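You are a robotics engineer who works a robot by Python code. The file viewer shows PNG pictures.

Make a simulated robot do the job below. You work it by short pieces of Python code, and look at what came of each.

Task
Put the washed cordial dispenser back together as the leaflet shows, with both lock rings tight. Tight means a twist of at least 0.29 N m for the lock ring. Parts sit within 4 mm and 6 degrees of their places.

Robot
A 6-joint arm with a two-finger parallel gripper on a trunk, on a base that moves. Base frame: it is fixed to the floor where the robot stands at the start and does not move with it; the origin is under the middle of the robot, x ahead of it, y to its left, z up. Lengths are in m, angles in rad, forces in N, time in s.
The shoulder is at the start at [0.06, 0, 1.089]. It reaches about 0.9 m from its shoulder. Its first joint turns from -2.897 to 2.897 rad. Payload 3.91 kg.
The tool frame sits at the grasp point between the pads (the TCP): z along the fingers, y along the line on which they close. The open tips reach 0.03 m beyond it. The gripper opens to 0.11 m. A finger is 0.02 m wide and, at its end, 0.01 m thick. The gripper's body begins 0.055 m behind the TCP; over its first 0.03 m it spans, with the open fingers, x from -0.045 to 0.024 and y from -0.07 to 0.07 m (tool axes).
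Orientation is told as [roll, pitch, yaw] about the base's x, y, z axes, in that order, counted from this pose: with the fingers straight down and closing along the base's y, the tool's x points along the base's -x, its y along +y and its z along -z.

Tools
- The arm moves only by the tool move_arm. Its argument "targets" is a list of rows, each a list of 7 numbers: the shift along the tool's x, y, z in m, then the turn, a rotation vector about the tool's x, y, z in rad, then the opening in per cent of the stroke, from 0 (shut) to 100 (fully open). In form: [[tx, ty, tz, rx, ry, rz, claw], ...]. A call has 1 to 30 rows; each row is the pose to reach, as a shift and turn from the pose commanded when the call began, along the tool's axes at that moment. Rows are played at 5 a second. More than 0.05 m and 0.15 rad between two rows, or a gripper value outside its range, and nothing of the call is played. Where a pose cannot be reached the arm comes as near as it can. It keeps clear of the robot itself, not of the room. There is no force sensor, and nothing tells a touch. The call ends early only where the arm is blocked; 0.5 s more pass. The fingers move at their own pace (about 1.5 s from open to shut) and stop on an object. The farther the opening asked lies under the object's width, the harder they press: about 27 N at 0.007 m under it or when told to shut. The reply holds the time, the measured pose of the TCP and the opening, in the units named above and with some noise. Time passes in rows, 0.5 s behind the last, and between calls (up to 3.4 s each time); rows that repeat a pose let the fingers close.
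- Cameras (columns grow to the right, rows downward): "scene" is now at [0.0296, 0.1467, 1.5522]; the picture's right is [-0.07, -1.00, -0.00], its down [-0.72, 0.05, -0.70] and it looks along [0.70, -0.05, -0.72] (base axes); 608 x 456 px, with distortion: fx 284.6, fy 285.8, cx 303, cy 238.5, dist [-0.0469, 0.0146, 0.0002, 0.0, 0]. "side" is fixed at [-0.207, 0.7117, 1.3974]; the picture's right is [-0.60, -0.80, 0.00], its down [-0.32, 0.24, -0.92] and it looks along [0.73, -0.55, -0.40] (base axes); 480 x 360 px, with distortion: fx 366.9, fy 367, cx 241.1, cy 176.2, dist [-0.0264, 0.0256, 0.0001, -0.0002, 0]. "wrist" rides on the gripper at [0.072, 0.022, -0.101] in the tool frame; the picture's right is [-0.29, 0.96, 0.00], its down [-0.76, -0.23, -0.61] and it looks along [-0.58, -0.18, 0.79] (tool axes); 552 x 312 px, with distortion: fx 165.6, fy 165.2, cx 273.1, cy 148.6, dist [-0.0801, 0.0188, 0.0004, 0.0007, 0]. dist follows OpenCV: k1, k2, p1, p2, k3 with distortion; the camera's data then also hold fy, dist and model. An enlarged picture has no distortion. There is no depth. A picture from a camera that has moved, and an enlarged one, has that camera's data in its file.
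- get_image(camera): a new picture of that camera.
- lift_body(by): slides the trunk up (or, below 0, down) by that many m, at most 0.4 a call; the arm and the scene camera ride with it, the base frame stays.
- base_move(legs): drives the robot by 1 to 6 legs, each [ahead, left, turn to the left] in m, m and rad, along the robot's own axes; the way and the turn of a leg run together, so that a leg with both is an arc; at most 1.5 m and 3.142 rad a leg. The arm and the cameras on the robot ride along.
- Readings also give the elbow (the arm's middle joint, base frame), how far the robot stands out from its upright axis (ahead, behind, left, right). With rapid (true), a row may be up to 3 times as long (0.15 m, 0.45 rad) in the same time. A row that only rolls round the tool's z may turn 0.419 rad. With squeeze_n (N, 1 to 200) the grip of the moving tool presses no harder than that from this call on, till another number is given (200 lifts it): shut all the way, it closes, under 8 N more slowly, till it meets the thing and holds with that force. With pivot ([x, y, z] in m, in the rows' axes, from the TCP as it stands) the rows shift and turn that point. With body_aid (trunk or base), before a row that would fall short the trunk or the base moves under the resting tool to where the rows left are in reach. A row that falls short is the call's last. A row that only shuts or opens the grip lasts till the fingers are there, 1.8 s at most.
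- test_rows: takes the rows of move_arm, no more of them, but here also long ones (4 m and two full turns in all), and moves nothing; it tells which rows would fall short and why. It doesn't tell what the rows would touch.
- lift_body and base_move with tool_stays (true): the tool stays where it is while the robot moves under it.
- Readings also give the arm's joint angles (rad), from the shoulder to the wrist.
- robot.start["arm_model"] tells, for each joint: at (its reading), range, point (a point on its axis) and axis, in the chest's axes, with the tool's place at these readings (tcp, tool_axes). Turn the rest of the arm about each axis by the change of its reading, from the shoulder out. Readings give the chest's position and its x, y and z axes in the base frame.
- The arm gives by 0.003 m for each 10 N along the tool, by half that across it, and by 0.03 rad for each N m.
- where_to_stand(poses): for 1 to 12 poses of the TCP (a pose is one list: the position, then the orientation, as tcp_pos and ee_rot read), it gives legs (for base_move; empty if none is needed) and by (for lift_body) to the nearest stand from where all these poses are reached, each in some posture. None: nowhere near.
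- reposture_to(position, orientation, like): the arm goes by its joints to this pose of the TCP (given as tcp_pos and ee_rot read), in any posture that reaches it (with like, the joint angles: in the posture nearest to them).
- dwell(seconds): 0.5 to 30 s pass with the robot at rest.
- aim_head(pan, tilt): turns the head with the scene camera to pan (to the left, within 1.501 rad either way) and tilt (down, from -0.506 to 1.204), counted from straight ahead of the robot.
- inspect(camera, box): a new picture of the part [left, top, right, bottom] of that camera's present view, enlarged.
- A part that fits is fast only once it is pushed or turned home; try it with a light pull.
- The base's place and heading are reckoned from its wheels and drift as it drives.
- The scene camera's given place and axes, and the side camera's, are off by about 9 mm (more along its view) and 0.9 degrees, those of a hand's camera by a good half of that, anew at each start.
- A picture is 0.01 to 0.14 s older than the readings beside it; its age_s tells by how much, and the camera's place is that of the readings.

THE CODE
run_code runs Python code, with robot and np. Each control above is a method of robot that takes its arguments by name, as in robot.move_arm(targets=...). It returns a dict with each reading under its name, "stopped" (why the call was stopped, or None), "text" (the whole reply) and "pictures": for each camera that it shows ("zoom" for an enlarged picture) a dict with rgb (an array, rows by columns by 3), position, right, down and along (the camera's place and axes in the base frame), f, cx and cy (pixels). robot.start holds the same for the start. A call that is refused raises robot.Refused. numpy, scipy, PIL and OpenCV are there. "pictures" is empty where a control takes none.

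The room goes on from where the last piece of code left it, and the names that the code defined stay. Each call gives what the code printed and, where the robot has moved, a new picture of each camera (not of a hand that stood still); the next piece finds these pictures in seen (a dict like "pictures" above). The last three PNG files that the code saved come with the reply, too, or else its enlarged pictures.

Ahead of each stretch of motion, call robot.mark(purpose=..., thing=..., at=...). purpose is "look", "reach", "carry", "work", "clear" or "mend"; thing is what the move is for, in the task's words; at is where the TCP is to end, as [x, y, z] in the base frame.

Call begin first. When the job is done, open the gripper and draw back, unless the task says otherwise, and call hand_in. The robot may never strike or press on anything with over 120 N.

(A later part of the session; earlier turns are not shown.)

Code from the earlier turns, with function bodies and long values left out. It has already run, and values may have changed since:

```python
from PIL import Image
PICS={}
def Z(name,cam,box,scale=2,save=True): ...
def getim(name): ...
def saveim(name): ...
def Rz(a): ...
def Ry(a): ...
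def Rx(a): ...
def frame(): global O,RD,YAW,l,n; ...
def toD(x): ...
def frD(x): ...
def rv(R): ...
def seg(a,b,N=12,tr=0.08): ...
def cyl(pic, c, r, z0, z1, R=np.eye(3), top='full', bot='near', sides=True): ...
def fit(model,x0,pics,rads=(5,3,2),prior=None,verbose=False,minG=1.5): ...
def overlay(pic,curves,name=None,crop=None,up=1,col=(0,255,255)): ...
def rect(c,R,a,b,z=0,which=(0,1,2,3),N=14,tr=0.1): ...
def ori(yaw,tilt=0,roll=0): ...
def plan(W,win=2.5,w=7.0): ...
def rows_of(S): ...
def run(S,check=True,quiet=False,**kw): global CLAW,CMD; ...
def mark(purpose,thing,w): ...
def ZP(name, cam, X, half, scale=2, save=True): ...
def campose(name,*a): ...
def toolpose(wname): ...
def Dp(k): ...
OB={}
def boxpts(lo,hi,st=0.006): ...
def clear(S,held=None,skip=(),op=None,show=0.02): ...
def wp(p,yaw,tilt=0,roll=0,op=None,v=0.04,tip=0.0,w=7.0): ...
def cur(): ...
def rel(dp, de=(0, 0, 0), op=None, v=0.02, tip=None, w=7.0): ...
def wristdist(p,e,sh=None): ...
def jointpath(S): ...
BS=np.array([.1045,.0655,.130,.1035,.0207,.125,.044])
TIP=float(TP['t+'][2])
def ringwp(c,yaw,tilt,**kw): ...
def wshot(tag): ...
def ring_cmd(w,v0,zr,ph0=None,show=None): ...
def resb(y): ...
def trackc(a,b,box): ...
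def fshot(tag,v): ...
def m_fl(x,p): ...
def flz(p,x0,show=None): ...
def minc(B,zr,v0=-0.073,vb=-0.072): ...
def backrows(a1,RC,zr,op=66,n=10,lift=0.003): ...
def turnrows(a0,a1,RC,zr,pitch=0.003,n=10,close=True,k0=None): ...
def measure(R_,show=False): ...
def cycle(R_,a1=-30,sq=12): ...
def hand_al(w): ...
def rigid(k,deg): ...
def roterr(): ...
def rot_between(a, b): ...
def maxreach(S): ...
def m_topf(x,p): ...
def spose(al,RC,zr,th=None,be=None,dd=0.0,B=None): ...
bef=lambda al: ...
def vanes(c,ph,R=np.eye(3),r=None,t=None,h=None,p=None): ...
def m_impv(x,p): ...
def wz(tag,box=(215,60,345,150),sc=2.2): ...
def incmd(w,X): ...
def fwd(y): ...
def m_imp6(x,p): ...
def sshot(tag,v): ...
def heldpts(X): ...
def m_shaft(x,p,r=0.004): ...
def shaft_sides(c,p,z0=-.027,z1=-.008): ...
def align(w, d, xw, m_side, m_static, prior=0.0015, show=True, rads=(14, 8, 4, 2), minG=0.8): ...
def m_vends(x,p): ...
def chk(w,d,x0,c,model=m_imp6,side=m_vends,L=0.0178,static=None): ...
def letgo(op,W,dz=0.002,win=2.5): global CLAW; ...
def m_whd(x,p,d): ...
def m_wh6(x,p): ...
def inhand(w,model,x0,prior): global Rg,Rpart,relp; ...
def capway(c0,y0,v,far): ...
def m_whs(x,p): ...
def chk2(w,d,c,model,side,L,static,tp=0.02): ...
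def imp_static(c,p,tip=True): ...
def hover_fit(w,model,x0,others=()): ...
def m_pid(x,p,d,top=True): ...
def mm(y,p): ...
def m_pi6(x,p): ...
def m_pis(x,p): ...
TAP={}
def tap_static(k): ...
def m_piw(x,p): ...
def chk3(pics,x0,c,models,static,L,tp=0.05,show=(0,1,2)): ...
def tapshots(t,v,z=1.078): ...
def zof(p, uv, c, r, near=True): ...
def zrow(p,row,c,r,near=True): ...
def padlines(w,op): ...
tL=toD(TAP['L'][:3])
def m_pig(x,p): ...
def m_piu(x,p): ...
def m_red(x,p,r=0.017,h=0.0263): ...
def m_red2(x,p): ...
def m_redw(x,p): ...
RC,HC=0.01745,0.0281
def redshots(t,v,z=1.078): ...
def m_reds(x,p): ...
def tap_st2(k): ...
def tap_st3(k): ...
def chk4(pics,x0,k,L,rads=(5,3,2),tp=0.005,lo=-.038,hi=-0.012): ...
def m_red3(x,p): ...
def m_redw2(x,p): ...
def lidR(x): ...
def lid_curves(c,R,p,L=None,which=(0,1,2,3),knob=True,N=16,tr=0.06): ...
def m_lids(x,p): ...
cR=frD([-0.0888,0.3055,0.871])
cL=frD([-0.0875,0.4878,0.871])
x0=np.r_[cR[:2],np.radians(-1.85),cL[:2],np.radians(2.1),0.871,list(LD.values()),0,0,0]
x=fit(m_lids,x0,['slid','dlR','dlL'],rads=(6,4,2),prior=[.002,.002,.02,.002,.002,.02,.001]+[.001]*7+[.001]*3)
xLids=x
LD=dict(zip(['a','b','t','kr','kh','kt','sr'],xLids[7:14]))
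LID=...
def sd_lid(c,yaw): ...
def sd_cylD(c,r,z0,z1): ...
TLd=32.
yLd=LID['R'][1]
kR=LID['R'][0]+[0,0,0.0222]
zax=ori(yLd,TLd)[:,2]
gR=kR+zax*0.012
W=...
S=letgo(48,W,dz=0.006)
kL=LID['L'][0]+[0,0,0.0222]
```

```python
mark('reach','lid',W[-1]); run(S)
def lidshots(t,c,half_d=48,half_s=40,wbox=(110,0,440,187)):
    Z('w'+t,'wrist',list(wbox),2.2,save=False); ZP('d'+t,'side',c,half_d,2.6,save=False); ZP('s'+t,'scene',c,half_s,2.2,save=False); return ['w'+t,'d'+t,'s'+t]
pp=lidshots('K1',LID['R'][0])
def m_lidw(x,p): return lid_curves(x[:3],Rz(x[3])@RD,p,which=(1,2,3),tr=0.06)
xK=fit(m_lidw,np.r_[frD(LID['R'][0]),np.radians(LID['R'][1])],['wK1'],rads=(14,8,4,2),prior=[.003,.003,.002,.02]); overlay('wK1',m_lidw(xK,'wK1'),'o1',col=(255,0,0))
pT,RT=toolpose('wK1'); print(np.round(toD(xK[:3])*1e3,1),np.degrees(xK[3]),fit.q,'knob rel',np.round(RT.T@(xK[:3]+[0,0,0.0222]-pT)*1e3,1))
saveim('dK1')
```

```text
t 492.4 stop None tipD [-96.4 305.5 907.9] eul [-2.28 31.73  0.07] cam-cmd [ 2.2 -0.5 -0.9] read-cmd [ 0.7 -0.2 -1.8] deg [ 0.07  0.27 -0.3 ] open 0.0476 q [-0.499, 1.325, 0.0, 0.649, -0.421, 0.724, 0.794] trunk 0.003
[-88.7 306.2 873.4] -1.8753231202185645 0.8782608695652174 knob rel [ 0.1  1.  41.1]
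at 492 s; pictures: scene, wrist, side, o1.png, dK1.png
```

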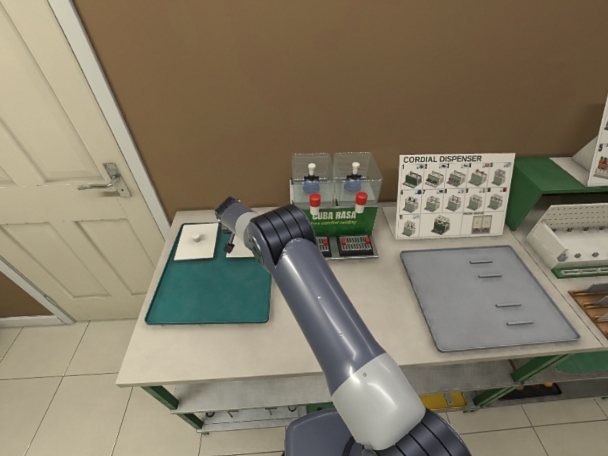

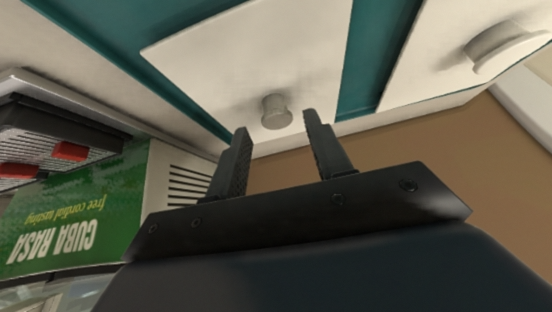

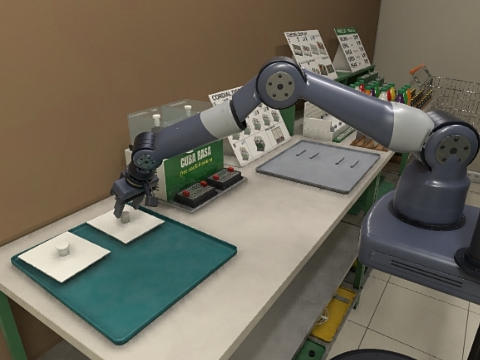

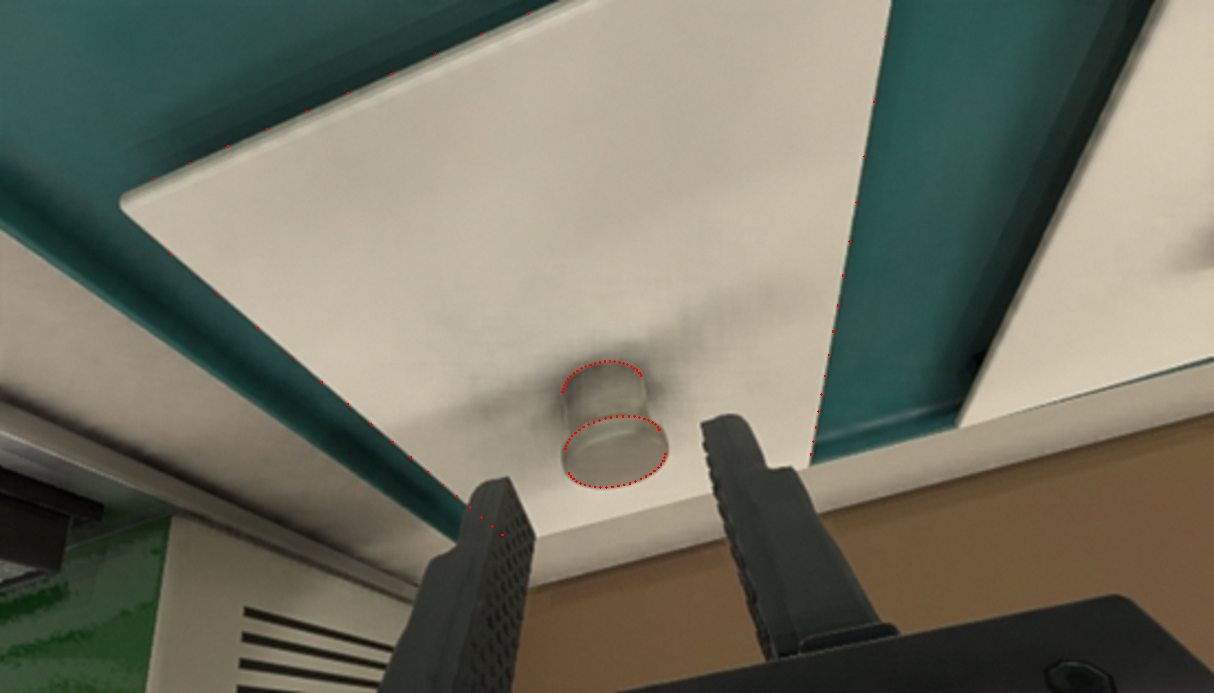

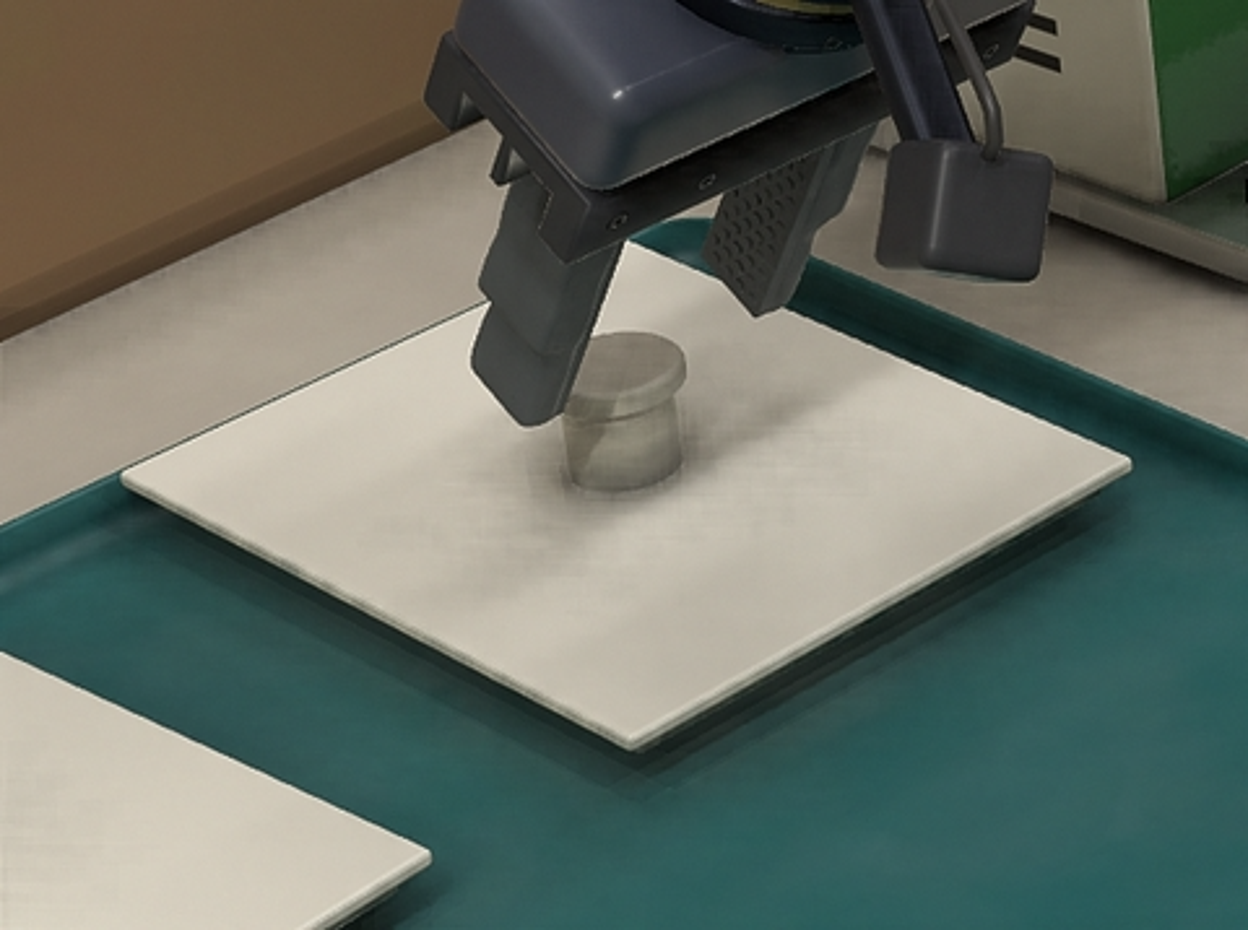

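```python
p,e=cur(); Rt=ori(*e); d=Rt@np.array([0.1,0.8,26.0])
W=[rel(d*0.5,op=40,v=0.012),rel(d,v=0.008)]
S=plan(W); clear(S,op=0.04); mark('reach','lid',W[-1]); run(S+[(S[-1][0],0.)],squeeze_n=27)
pp=lidshots('K2',LID['R'][0],wbox=(90,0,440,198))
def m_lidg(x,p):
    R=Rx(x[4])@Ry(x[5])@Rz(x[3])@RD; c=x[:3]; L=LD
    if PICS[p]['cam']=='wrist':
        out=rect(c,R,L['a']-0.0004,L['b']-0.0004,-L['t']+0.0002,(2,),24,0.04)
        out+=[c+seg([-.082,s*(L['b']/2-.0002),-.0002],[u1,s*(L['b']/2-.0002),-.0002],24,0)@R.T for s,u1 in ((1,0.03),(-1,0.0))]
        return out+cyl(p,c,L['sr'],0,0.01,R,top=None,bot='near',sides=False)
    return lid_curves(c,R,p,knob=False)
xK2=fit(m_lidg,np.r_[xK,0,0],['wK2'],rads=(14,8,4,2),prior=[.003,.003,.002,.02,.005,.005]); overlay('wK2',m_lidg(xK2,'wK2'),'o1',col=(255,0,0))
pT,RT=toolpose('wK2'); print(np.round(toD(xK2[:3])*1e3,1),np.degrees(xK2[3:]),fit.q,'knob rel',np.round(RT.T@(xK2[:3]+[0,0,0.0222]-pT)*1e3,1))
saveim('dK2')
```

```text
rows 5 near: {'fing-lidR': (np.float64(9.5), 4), 'fing-knobR': (np.float64(5.2), 4)}
t 494.2 stop None tipD [-81.9 307.1 885. ] eul [-2.18 32.15 -0.29] cam-cmd [ 2.7  0.9 -1.9] read-cmd [ 1.4 -0.4 -1.1] deg [-0.25 -0.14 -0.4 ] open 0.0284 q [-0.494, 1.408, 0.0, 0.543, -0.417, 0.74, 0.778] trunk 0.003
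[-88.4 307.3 872.6] [-1.9152  0.0227 -0.1673] 0.9195402298850575 knob rel [ 0.3 -0.1 15. ]
at 494 s; pictures: scene, wrist, side, o1.png, dK2.png
```

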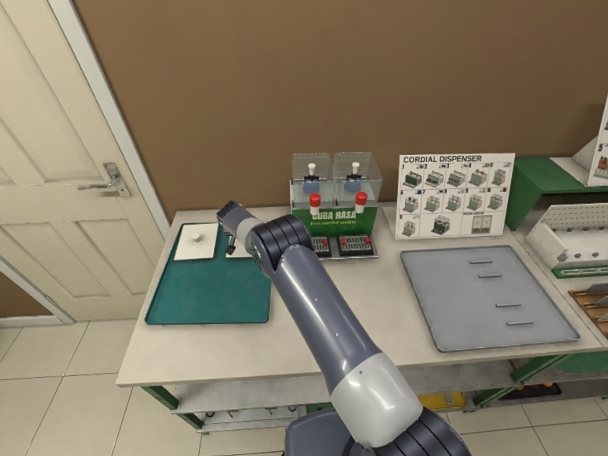

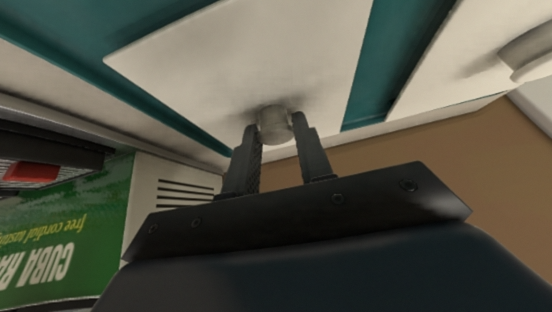

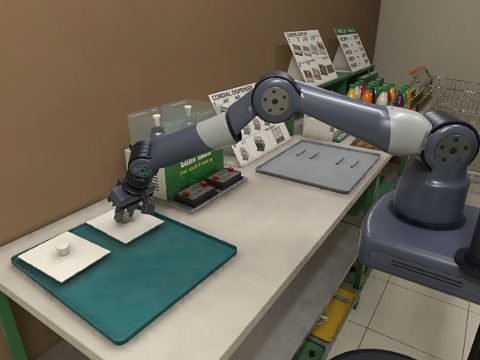

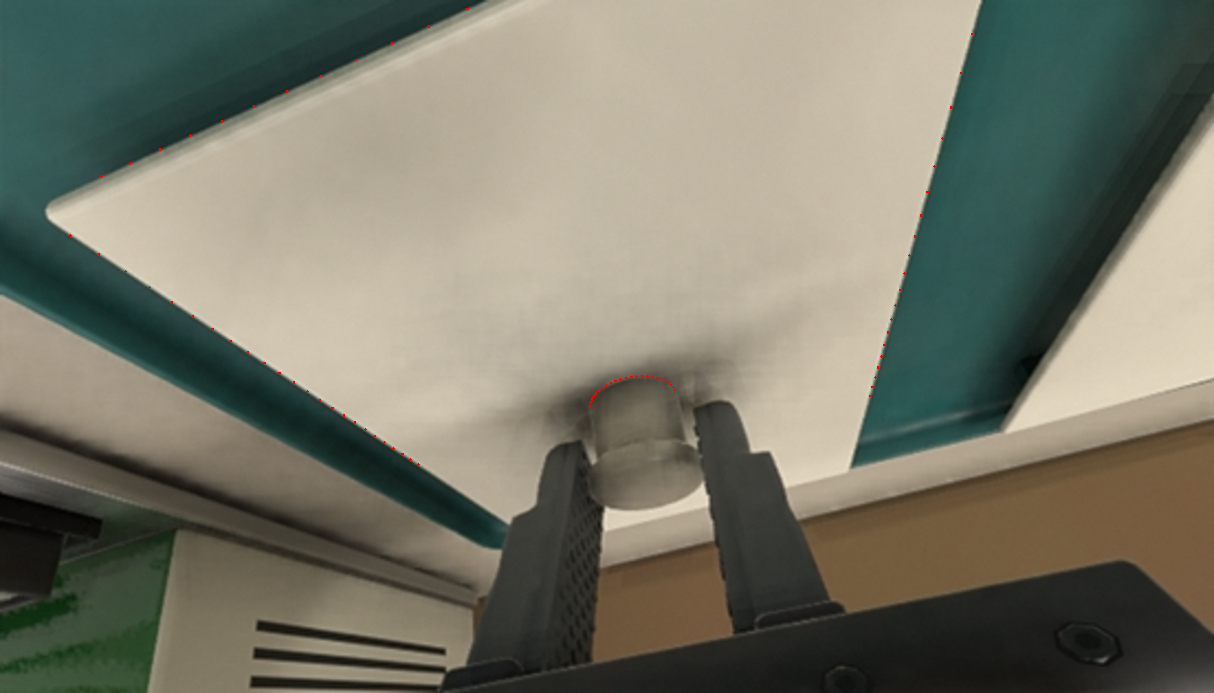

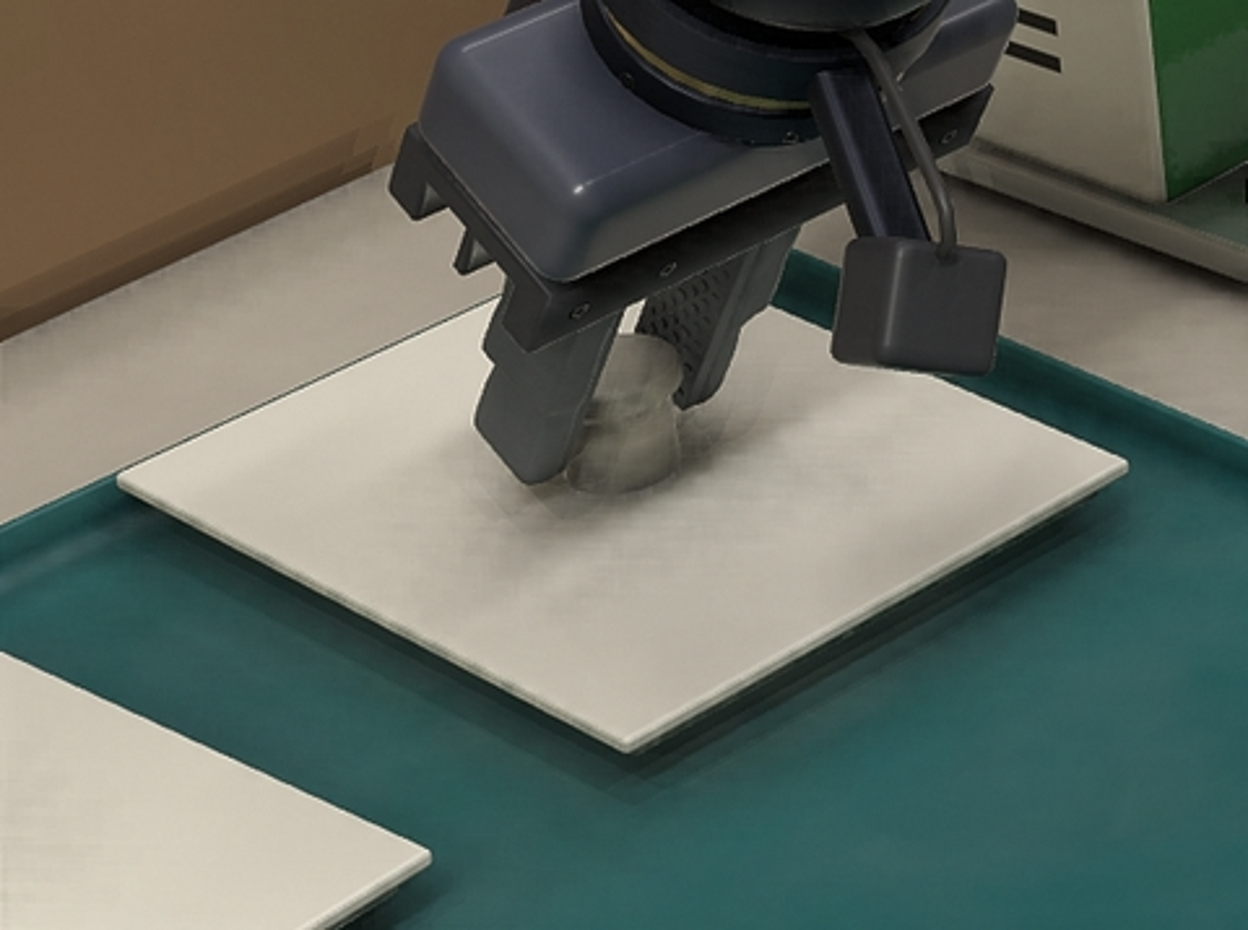

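```python
relp=RT.T@(xK2[:3]-pT); Rlid=RT.T@Rz(xK2[3])@RD; Rg=Rlid.T
print(np.round(relp*1e3,1))
ZP('sB0','scene',[-0.02,0.0,1.10],50,2.2); ZP('dB0','side',[-0.02,0.0,1.10],52,2.6)
```

```text
[12.1 -0.  33.7]
at 494 s; pictures: sB0.png, dB0.png
```

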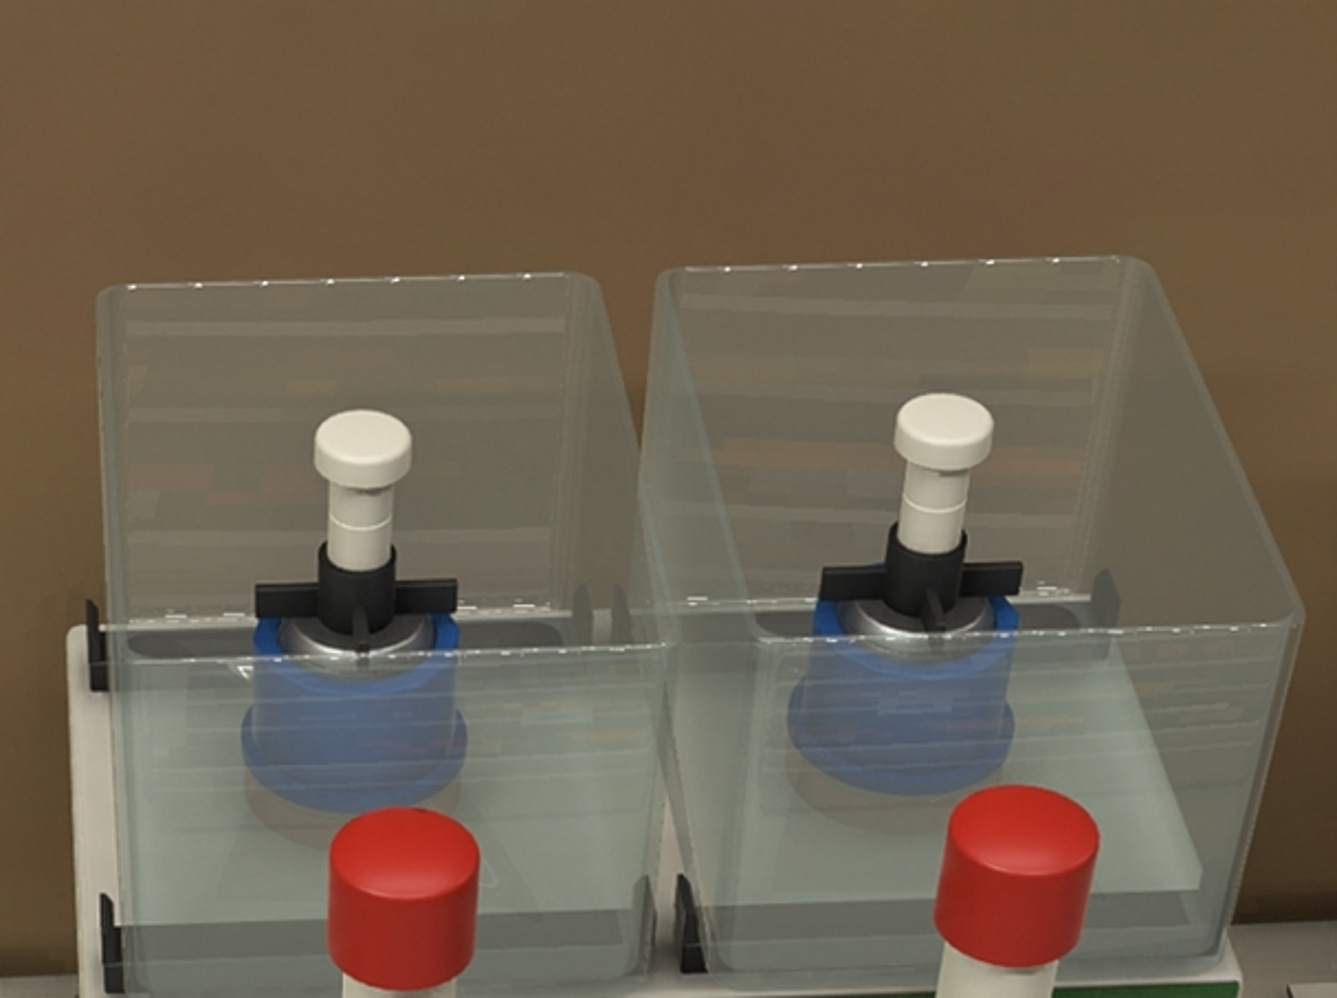

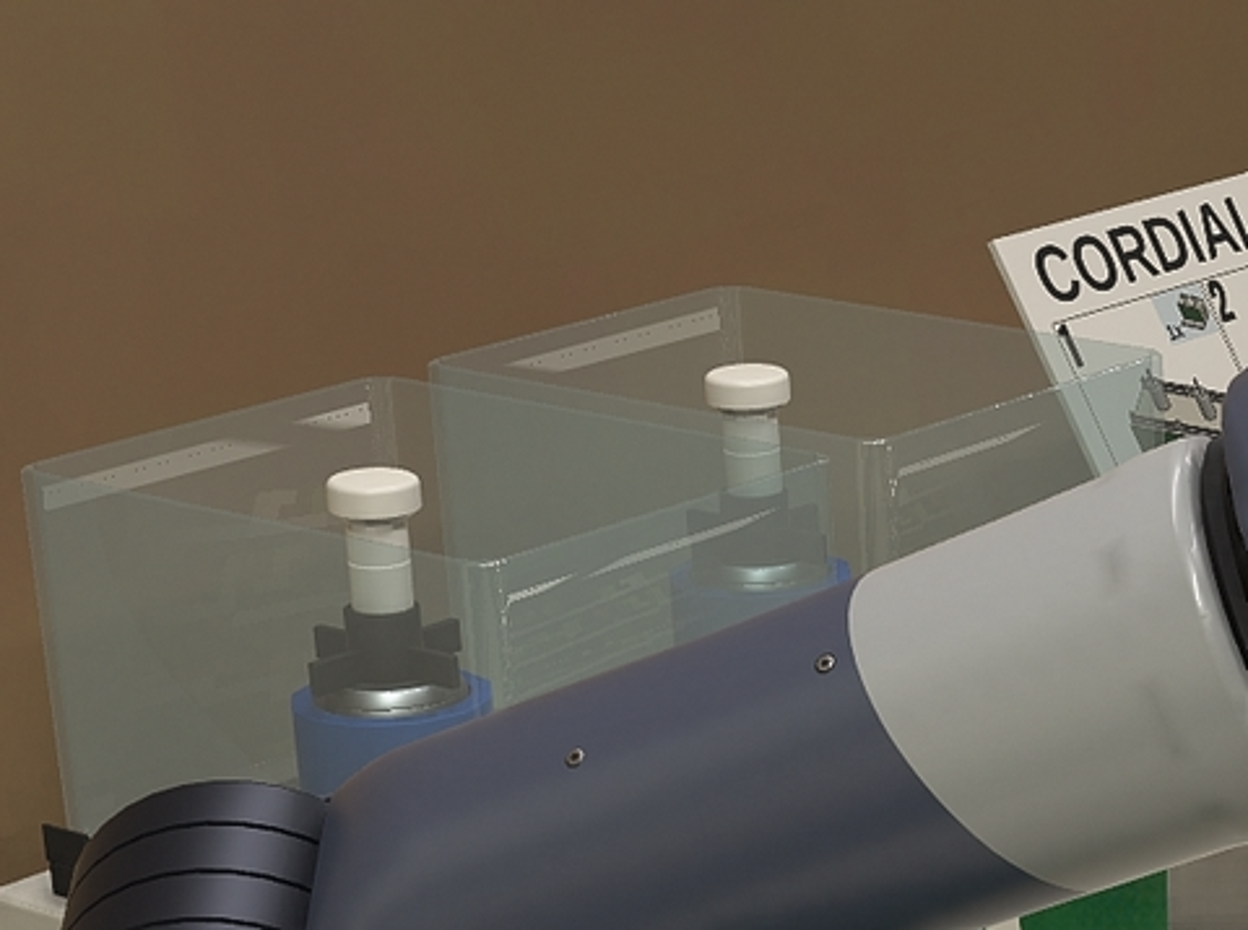

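```python
BD=dict(a=0.170,b=0.130,w=0.003)
def rim_curves(c,R,p,B=None,which=(0,1,2,3),N=20,tr=0.09):
    B=B or BD; o=campose(p)[0]; d=R.T@(o-c); out=[]
    near=[d[0]>B['a']/2,d[1]<-B['b']/2,d[0]<-B['a']/2,d[1]>B['b']/2]
    for i in which:
        k=2*B['w'] if near[i] else 0; out+=rect(c,R,B['a']-k,B['b']-k,0,(i,),N,tr)
    return out
def m_rims(x,p):
    B=dict(zip('abw',x[7:10])); s=x[10:13] if p=='sB0' else np.zeros(3)
    out=rim_curves(np.array([x[0],x[1],x[6]]),Rz(x[2])@RD,p,B)+rim_curves(np.array([x[3],x[4],x[6]]),Rz(x[5])@RD,p,B)
    for k in 'RL': out+=cyl(p,[TAP[k][0],TAP[k][1],1.0768],RC,-HC,-0.003,top=None,bot=None) if p=='sB0' else []
    return [c+s for c in out]
bR=frD([-0.0195,-0.072,1.1167]); bL=frD([-0.0195,0.073,1.1167])
x0=np.r_[bR[:2],np.radians(-0.4),bL[:2],0,1.1167,0.170,0.130,0.003,0,0,0]
x=fit(m_rims,x0,['sB0','dB0'],rads=(6,4,2),prior=[.002,.002,.02,.002,.002,.02,.001]+[.001]*3+[.001]*3,minG=0.8)
print(np.round(toD([x[0],x[1],x[6]])*1e3,1),np.degrees(x[2]),np.round(toD([x[3],x[4],x[6]])*1e3,1),np.degrees(x[5]),np.round(x[7:]*1e3,2),fit.q)
for i,p in enumerate(['sB0','dB0']): overlay(p,m_rims(x,p),'o%d'%(i+1),col=(255,0,0))
xRims=x
```

```text
[ -19.7  -71.9 1116.5] -0.233883325009635 [ -20.4   72.8 1116.5] -0.3369228155234874 [169.86 130.13   2.91   0.97   0.39  -0.98] 0.9236842105263158
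at 494 s; pictures: o1.png, o2.png
```

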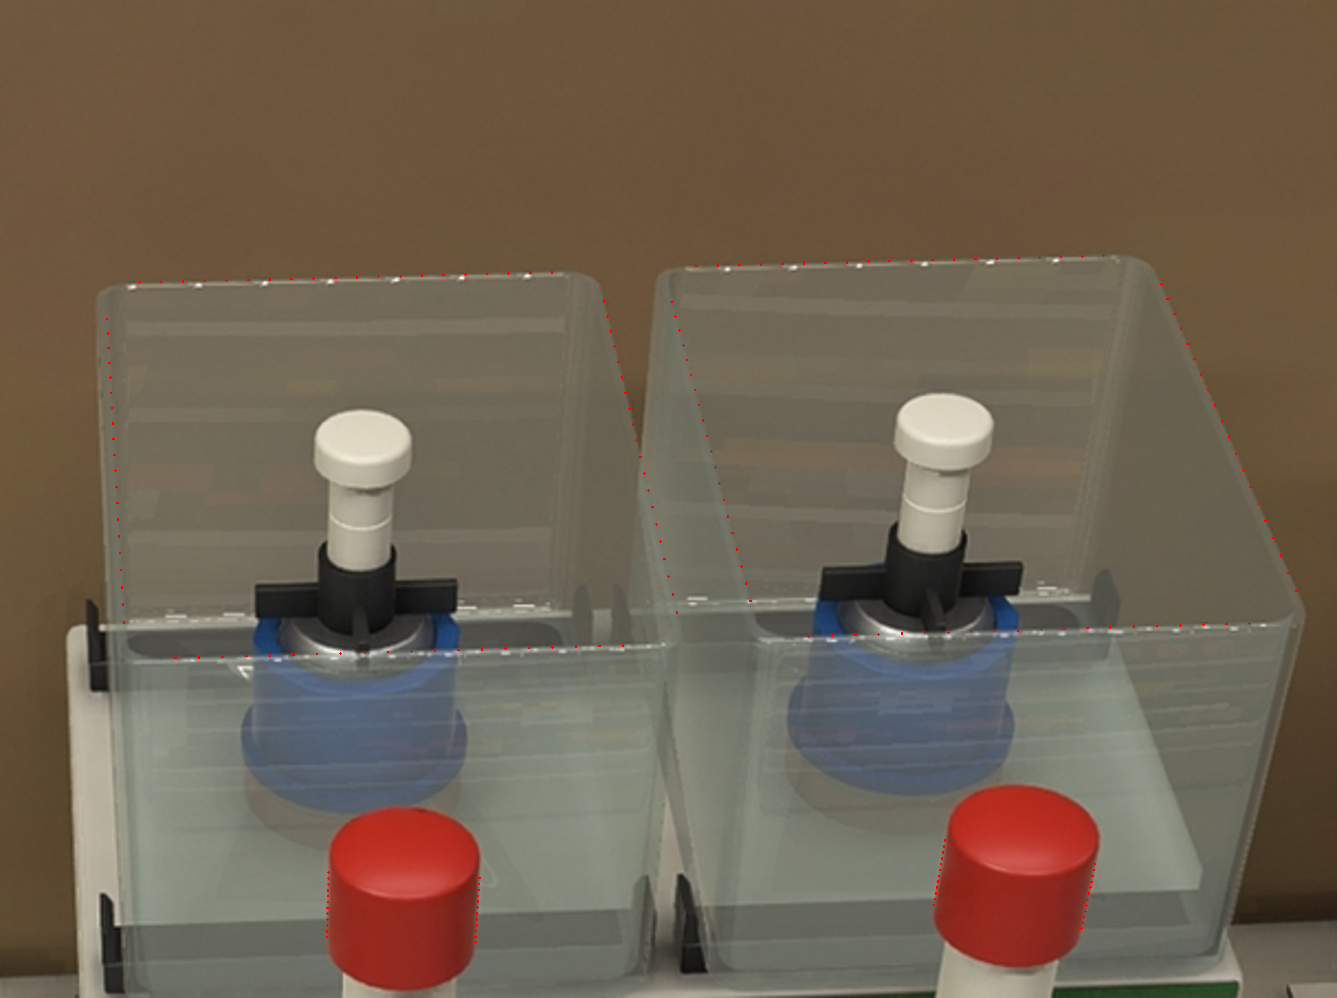

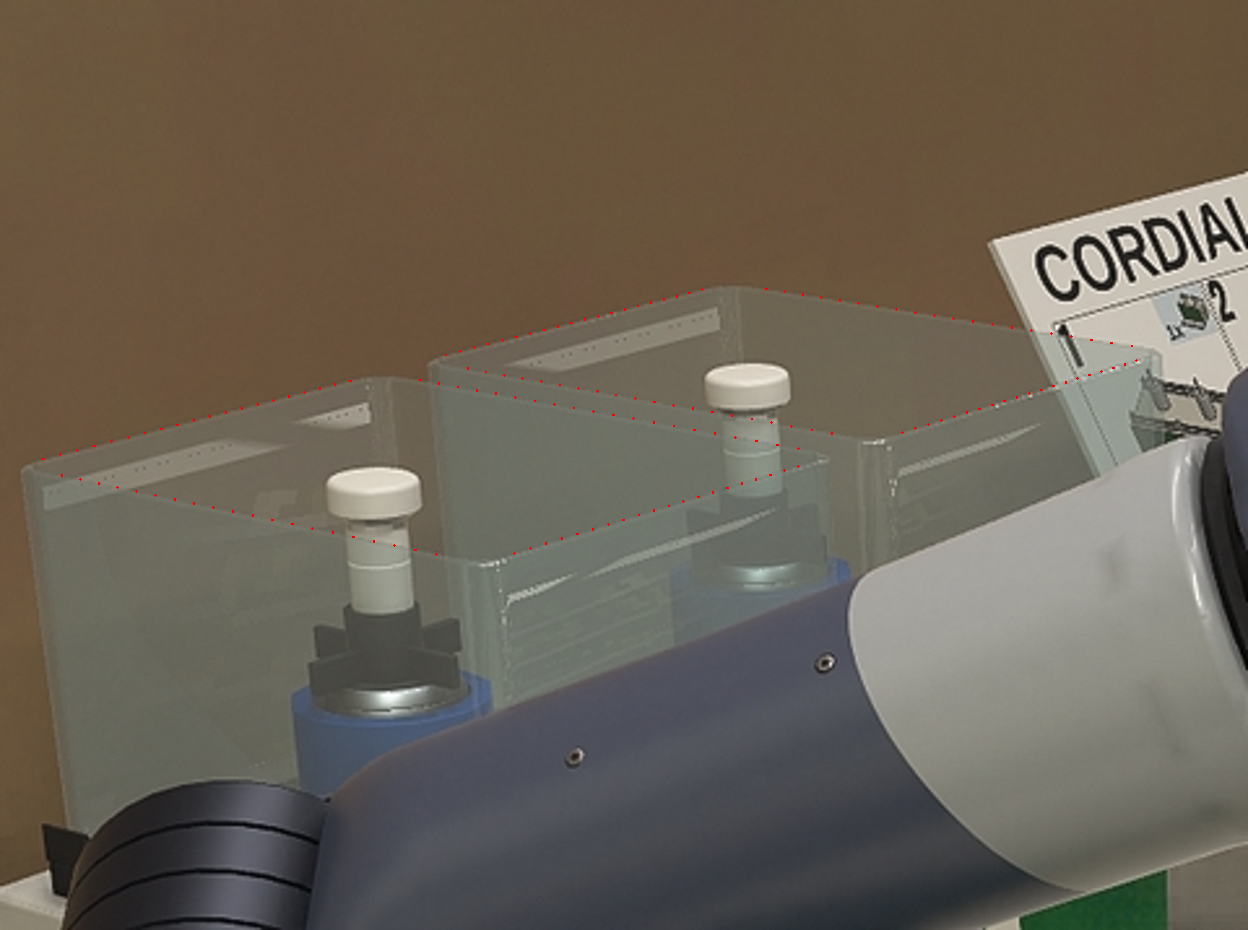

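```python
BD=dict(zip('abw',xRims[7:10]))
RIM={'R':(toD([xRims[0],xRims[1],xRims[6]]),np.degrees(xRims[2])),'L':(toD([xRims[3],xRims[4],xRims[6]]),np.degrees(xRims[5]))}
OB.pop('lidR',None); OB.pop('knobR',None)
LP=np.concatenate([boxpts([-.0857,-.066,-.0033],[.0857,.066,0],0.008),boxpts([-.081,-.061,-.0153],[.081,.061,-.003],0.008)])
Hp=LP@Rlid.T+relp
p,e=cur(); c0=p+ori(*e)@relp; rc,ry=RIM['R']; yH=ry+(-2.18+1.92)+0.3
W=[ringwp(c0+[-0.003,0,0.035],yLd,TLd,v=0.018), ringwp(np.array([-0.075,0.275,1.08]),-1.2,TLd,v=0.04), ringwp(np.array([-0.055,0.225,1.158]),-0.8,TLd,v=0.036), ringwp(np.array([-0.028,0.02,1.156]),yH,TLd,v=0.04), ringwp(rc+[-0.001,0.004,0.034],yH,TLd,v=0.028), ringwp(rc+[-0.001,0,0.021],yH,TLd,v=0.007)]
S=plan(W); d=clear(S,held=Hp,op=0.029,show=0.03); print(maxreach(S)); jointpath(S); print(robot.test_rows(targets=rows_of(S))['text'])
for k,cl in S: print(np.round((k[:3]+ori(*k[3:])@relp)*1e3),np.round(k[3:],1),round(cl*1.1))
```

```text
rows 22 near: {'fing-table': (np.float64(26.6), 0), 'held-table': (np.float64(3.7), 0), 'held-setR': (np.float64(4.8), 21), 'held-setL': (np.float64(17.1), 18), 'held-capR': (np.float64(12.5), 21), 'held-capL': (np.float64(30.0), 16)}
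0.6825
joint min [-0.49  1.04  0.    0.31 -0.42  0.73 -0.12] max [0.12 1.41 0.   0.61 0.07 1.19 0.78] step [0.06 0.05 0.   0.07 0.04 0.07 0.07] err 0.0
every row is in reach
[-92. 307. 878.] [-1.9 32.  -0. ] 0
[-92. 307. 889.] [-1.9 32.  -0. ] 0
[-92. 305. 910.] [-1.9 32.  -0. ] 0
[-90. 301. 940.] [-1.8 32.  -0. ] 0
[-86. 294. 978.] [-1.6 32.   0. ] 0
[ -82.  287. 1016.] [-1.5 32.   0. ] 0
[ -77.  279. 1054.] [-1.3 32.   0. ] 0
[ -72.  266. 1088.] [-1.1 32.   0. ] 0
[ -65.  250. 1119.] [-1. 32.  0.] 0
[ -58.  227. 1143.] [-0.9 32.   0. ] 0
[ -52.  197. 1155.] [-0.7 32.   0. ] 0
[ -46.  159. 1157.] [-0.6 32.   0. ] 0
[ -41.  120. 1156.] [-0.5 32.   0. ] 0
[ -36.   81. 1156.] [-0.4 32.   0. ] 0
[ -31.   43. 1155.] [-0.3 32.   0. ] 0
[ -27.   10. 1154.] [-0.2 32.   0. ] 0
[ -25.  -20. 1153.] [-0.2 32.   0. ] 0
[ -23.  -45. 1151.] [-0.2 32.   0. ] 0
[ -21.  -63. 1147.] [-0.2 32.   0. ] 0
[ -21.  -70. 1142.] [-0.2 32.   0. ] 0
[ -21.  -71. 1138.] [-0.2 32.   0. ] 0
[ -21.  -72. 1137.] [-0.2 32.   0. ] 0
at 494 s; pictures: scene, wrist, side
```

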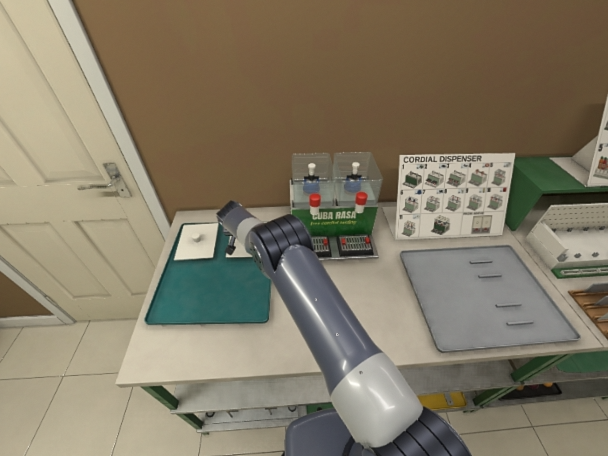

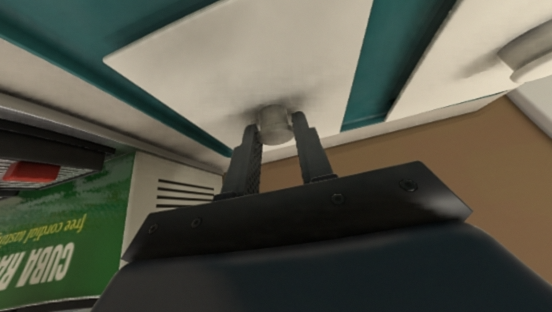

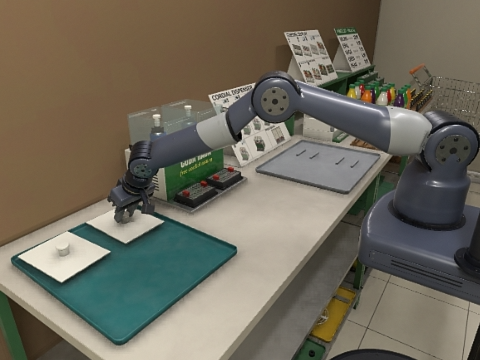

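```python
mark('carry','lid',W[-1]); run(S)
pp=lidshots('K3',rc+[0,0,0.005],half_d=42,half_s=38,wbox=(60,0,440,215))
for p_ in pp: saveim(p_)
```

```text
t 498.9 stop None tipD [ -13.   -73.1 1148.8] eul [-0.49 31.76 -0.23] cam-cmd [ 1.4 -1.  -0.4] read-cmd [ 0.5 -2.3 -0.2] deg [-0.19  0.24 -0.42] open 0.0284 q [0.112, 1.114, 0.0, 0.33, 0.054, 1.143, -0.11] trunk 0.003
at 499 s; pictures: scene, wrist, side, wK3.png, dK3.png, sK3.png
```

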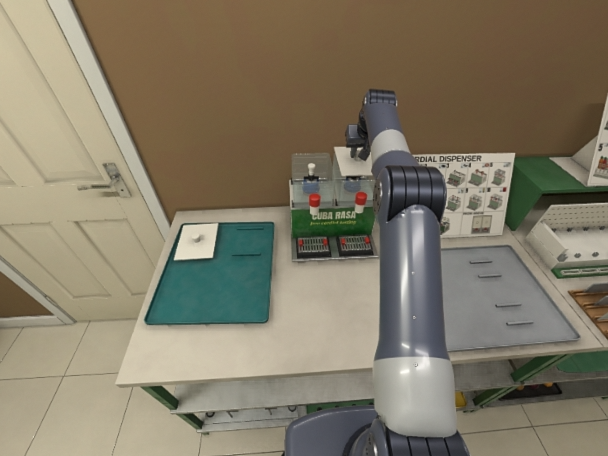

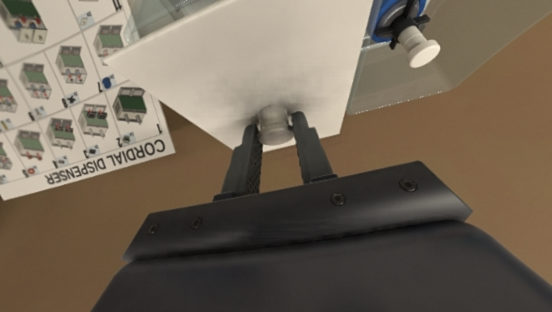

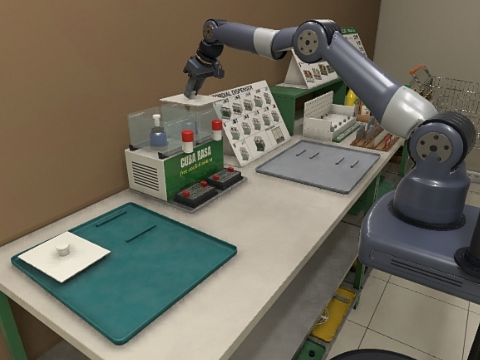

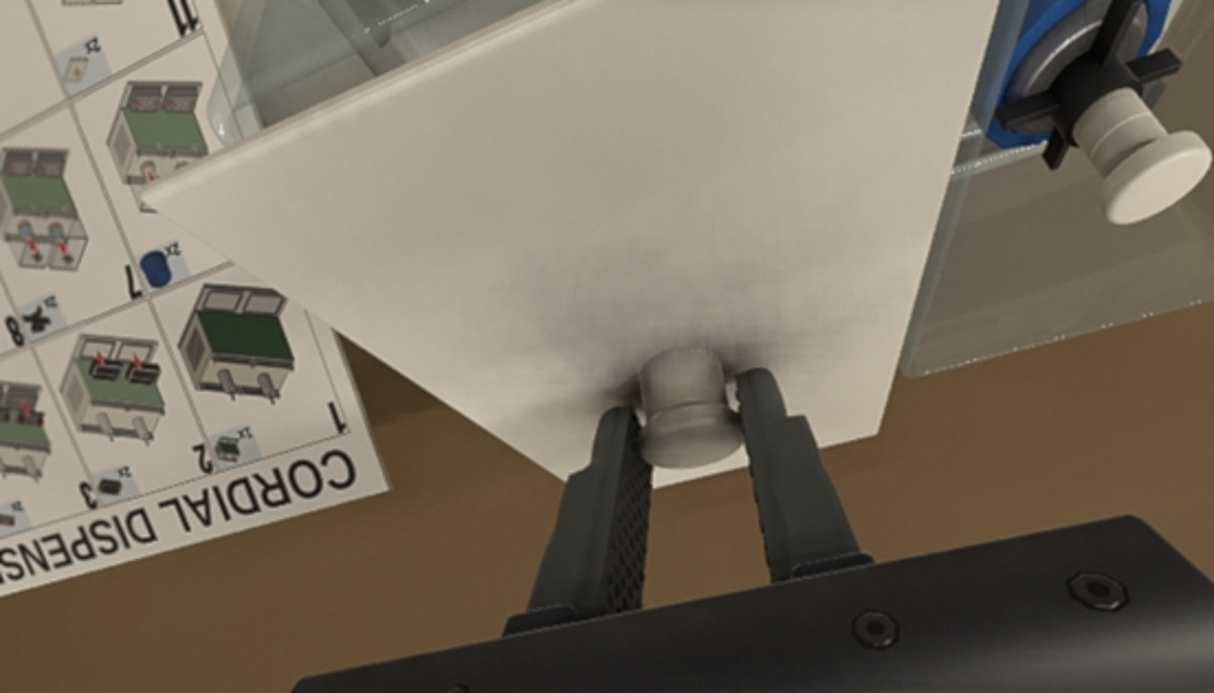

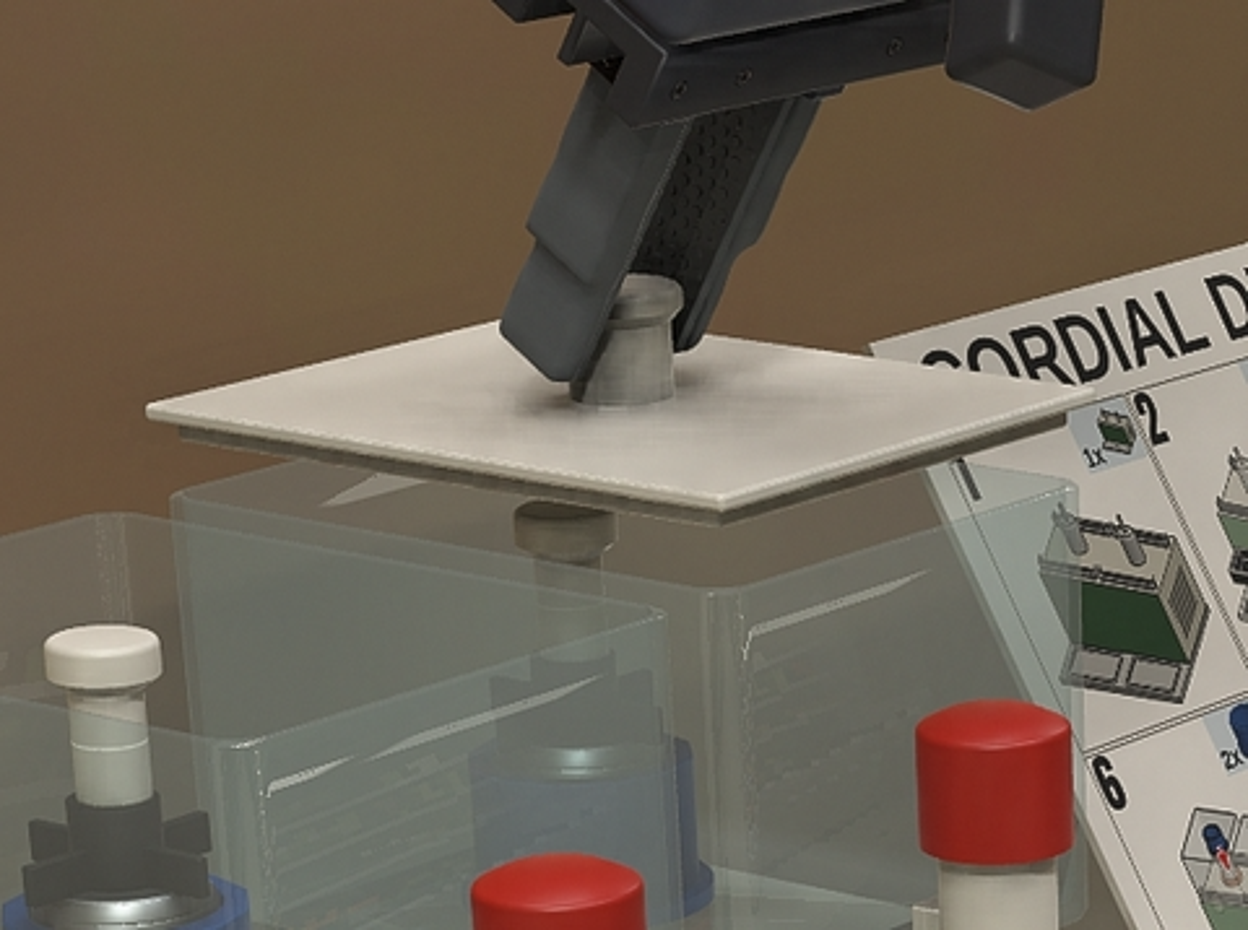

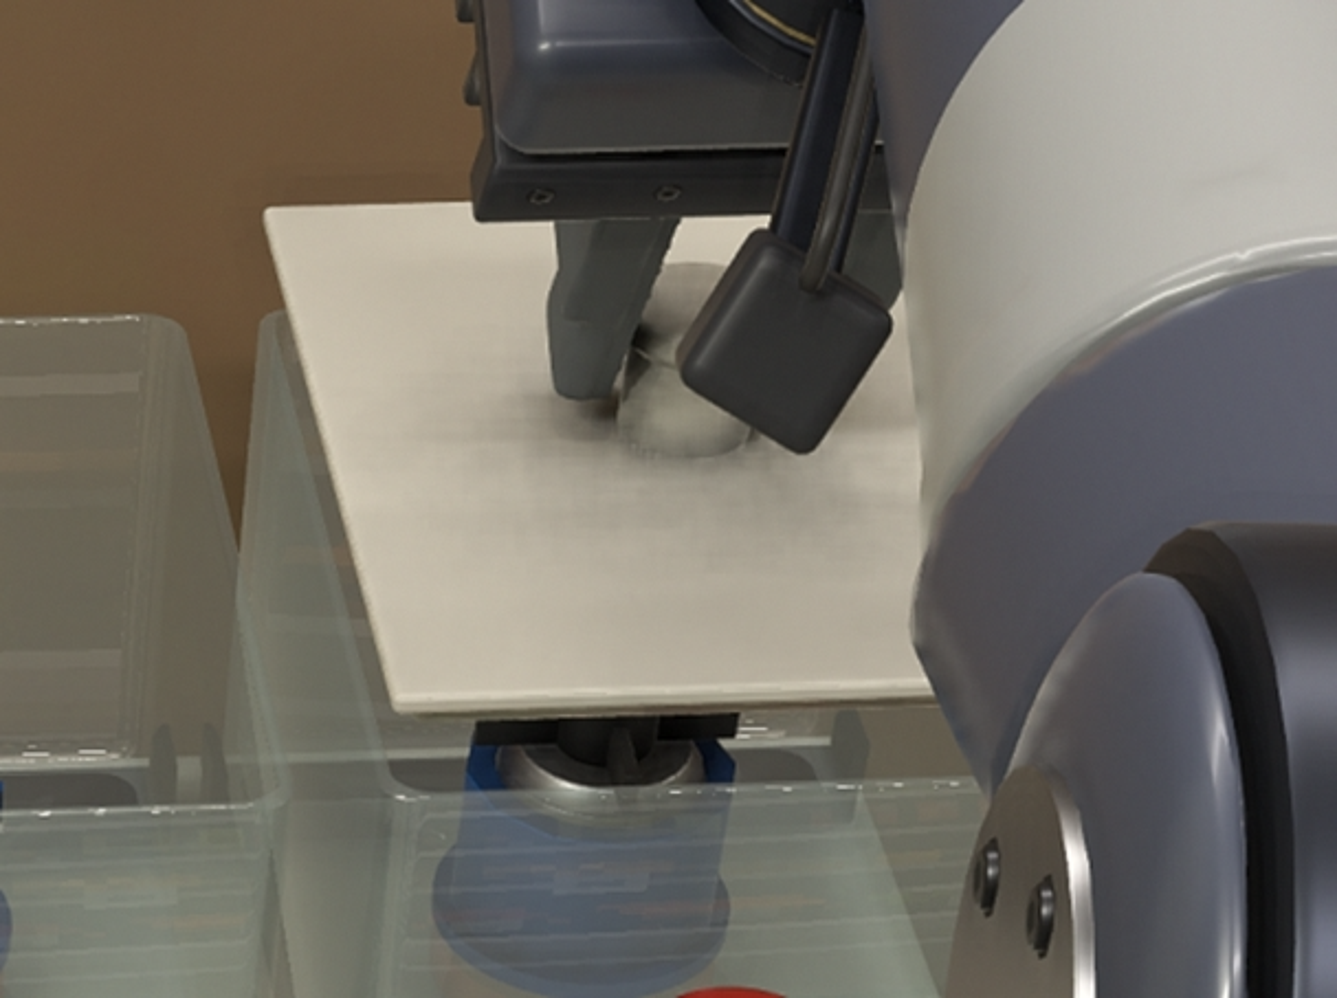

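```python
SK=[0.005,0.005,0.006]
def ptvis(X,p,bad):
    return X
def m_lidfull(y,p,k='R',sk=None):
    # y: centre(3), yaw, rx, ry, wrist shift(3), scene shift(3)
    sk=SK if sk is None else sk
    cam=PICS[p]['cam']; c=y[:3]; R=Rx(y[4])@Ry(y[5])@Rz(y[3])@RD; L=LD; a=L['a']/2-.0002; b=L['b']/2-.0002
    rc_=frD(RIM[k][0]); Rr=Rz(np.radians(RIM[k][1]))@RD; A=BD['a']/2; B=BD['b']/2; w=BD['w']
    sg=lambda P0,P1,N=20:c+seg(P0,P1,N,0)@R.T
    rg=lambda P0,P1,N=16:rc_+seg(P0,P1,N,0)@Rr.T
    if cam=='wrist':
        return [cv+y[6:9] for cv in m_lidg(y[:6],p)]
    if cam=='side':
        zs=-L['t']-sk[2]; sa=L['a']/2-sk[0]; sb=L['b']/2-sk[1]
        return [sg([a,b-.004,-.0002],[a,-b+.012,-.0002]),sg([a-.075,-b,-.0002],[-a+.004,-b,-.0002]),sg([a-.004,b,-L['t']+.0002],[-a+.004,b,-L['t']+.0002]),sg([-a,b-.004,-L['t']+.0002],[-a,-b+.004,-L['t']+.0002]),
                sg([sa-.003,sb,zs],[-sa+.003,sb,zs]),sg([-sa,sb-.003,zs],[-sa,-sb+.003,zs]),sg([sa,sb,zs+.0005],[sa,sb,zs+.003],6),sg([-sa,-sb,zs+.0005],[-sa,-sb,zs+.003],6)]
    out=[sg([a,b-.003,-.0002],[a,b-.045,-.0002]),sg([a-.004,b,-L['t']+.0002],[-a+.004,b,-L['t']+.0002]),sg([-a,b-.004,-L['t']+.0002],[-a,-b+.03,-L['t']+.0002]),
         rg([-A+w,B-.012,0],[-A+w,-B+.025,0]),rg([A-.04,B-w,0],[-A+.012,B-w,0])]
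    o='L' if k=='R' else 'R'; out+=rim_curves(frD(RIM[o][0]),Rz(np.radians(RIM[o][1]))@RD,p,which=(0,1,2)) if k=='R' else []
    return [cv+y[9:12] for cv in out]
pT,RT=toolpose('wK3'); Q=RT@Rlid@RD.T; r=rv(Q)
y0=np.r_[pT+RT@relp,r[2],r[0],r[1],np.zeros(6),SK]
mm=lambda y,p:m_lidfull(y[:12],p,'R',y[12:15])
y=fit(mm,y0,pp,rads=(10,6,4,2),prior=[.003]*3+[.02]*3+[.001]*6+[.002]*3,minG=0.8)
def lidrep(y,k):
    print('lid-rim',np.round((toD(y[:3])-RIM[k][0])*1e3,2),'yaw-rim %.2f'%(np.degrees(y[3])-RIM[k][1]),'tilt u,v',np.round(np.degrees(RD.T@[y[4],y[5],0])[:2],2),'shifts',np.round(y[6:9]@RD*1e3,1),np.round(y[9:12]@RD*1e3,1),'q',round(fit.q,2))
lidrep(y,'R'); print('skirt',np.round(y[12:]*1e3,2))
for i,p in enumerate(pp): overlay(p,mm(y,p),'o%d'%(i+1),col=(255,0,0))
yK3=y
```

```text
lid-rim [ 1.3  -1.43 20.92] yaw-rim -0.05 tilt u,v [-0.17  0.19] shifts [-1.   0.4 -1.1] [-0.4  0.2 -0.1] q 0.92
skirt [4.14 4.79 1.23]
at 499 s; pictures: o1.png, o2.png, o3.png
```

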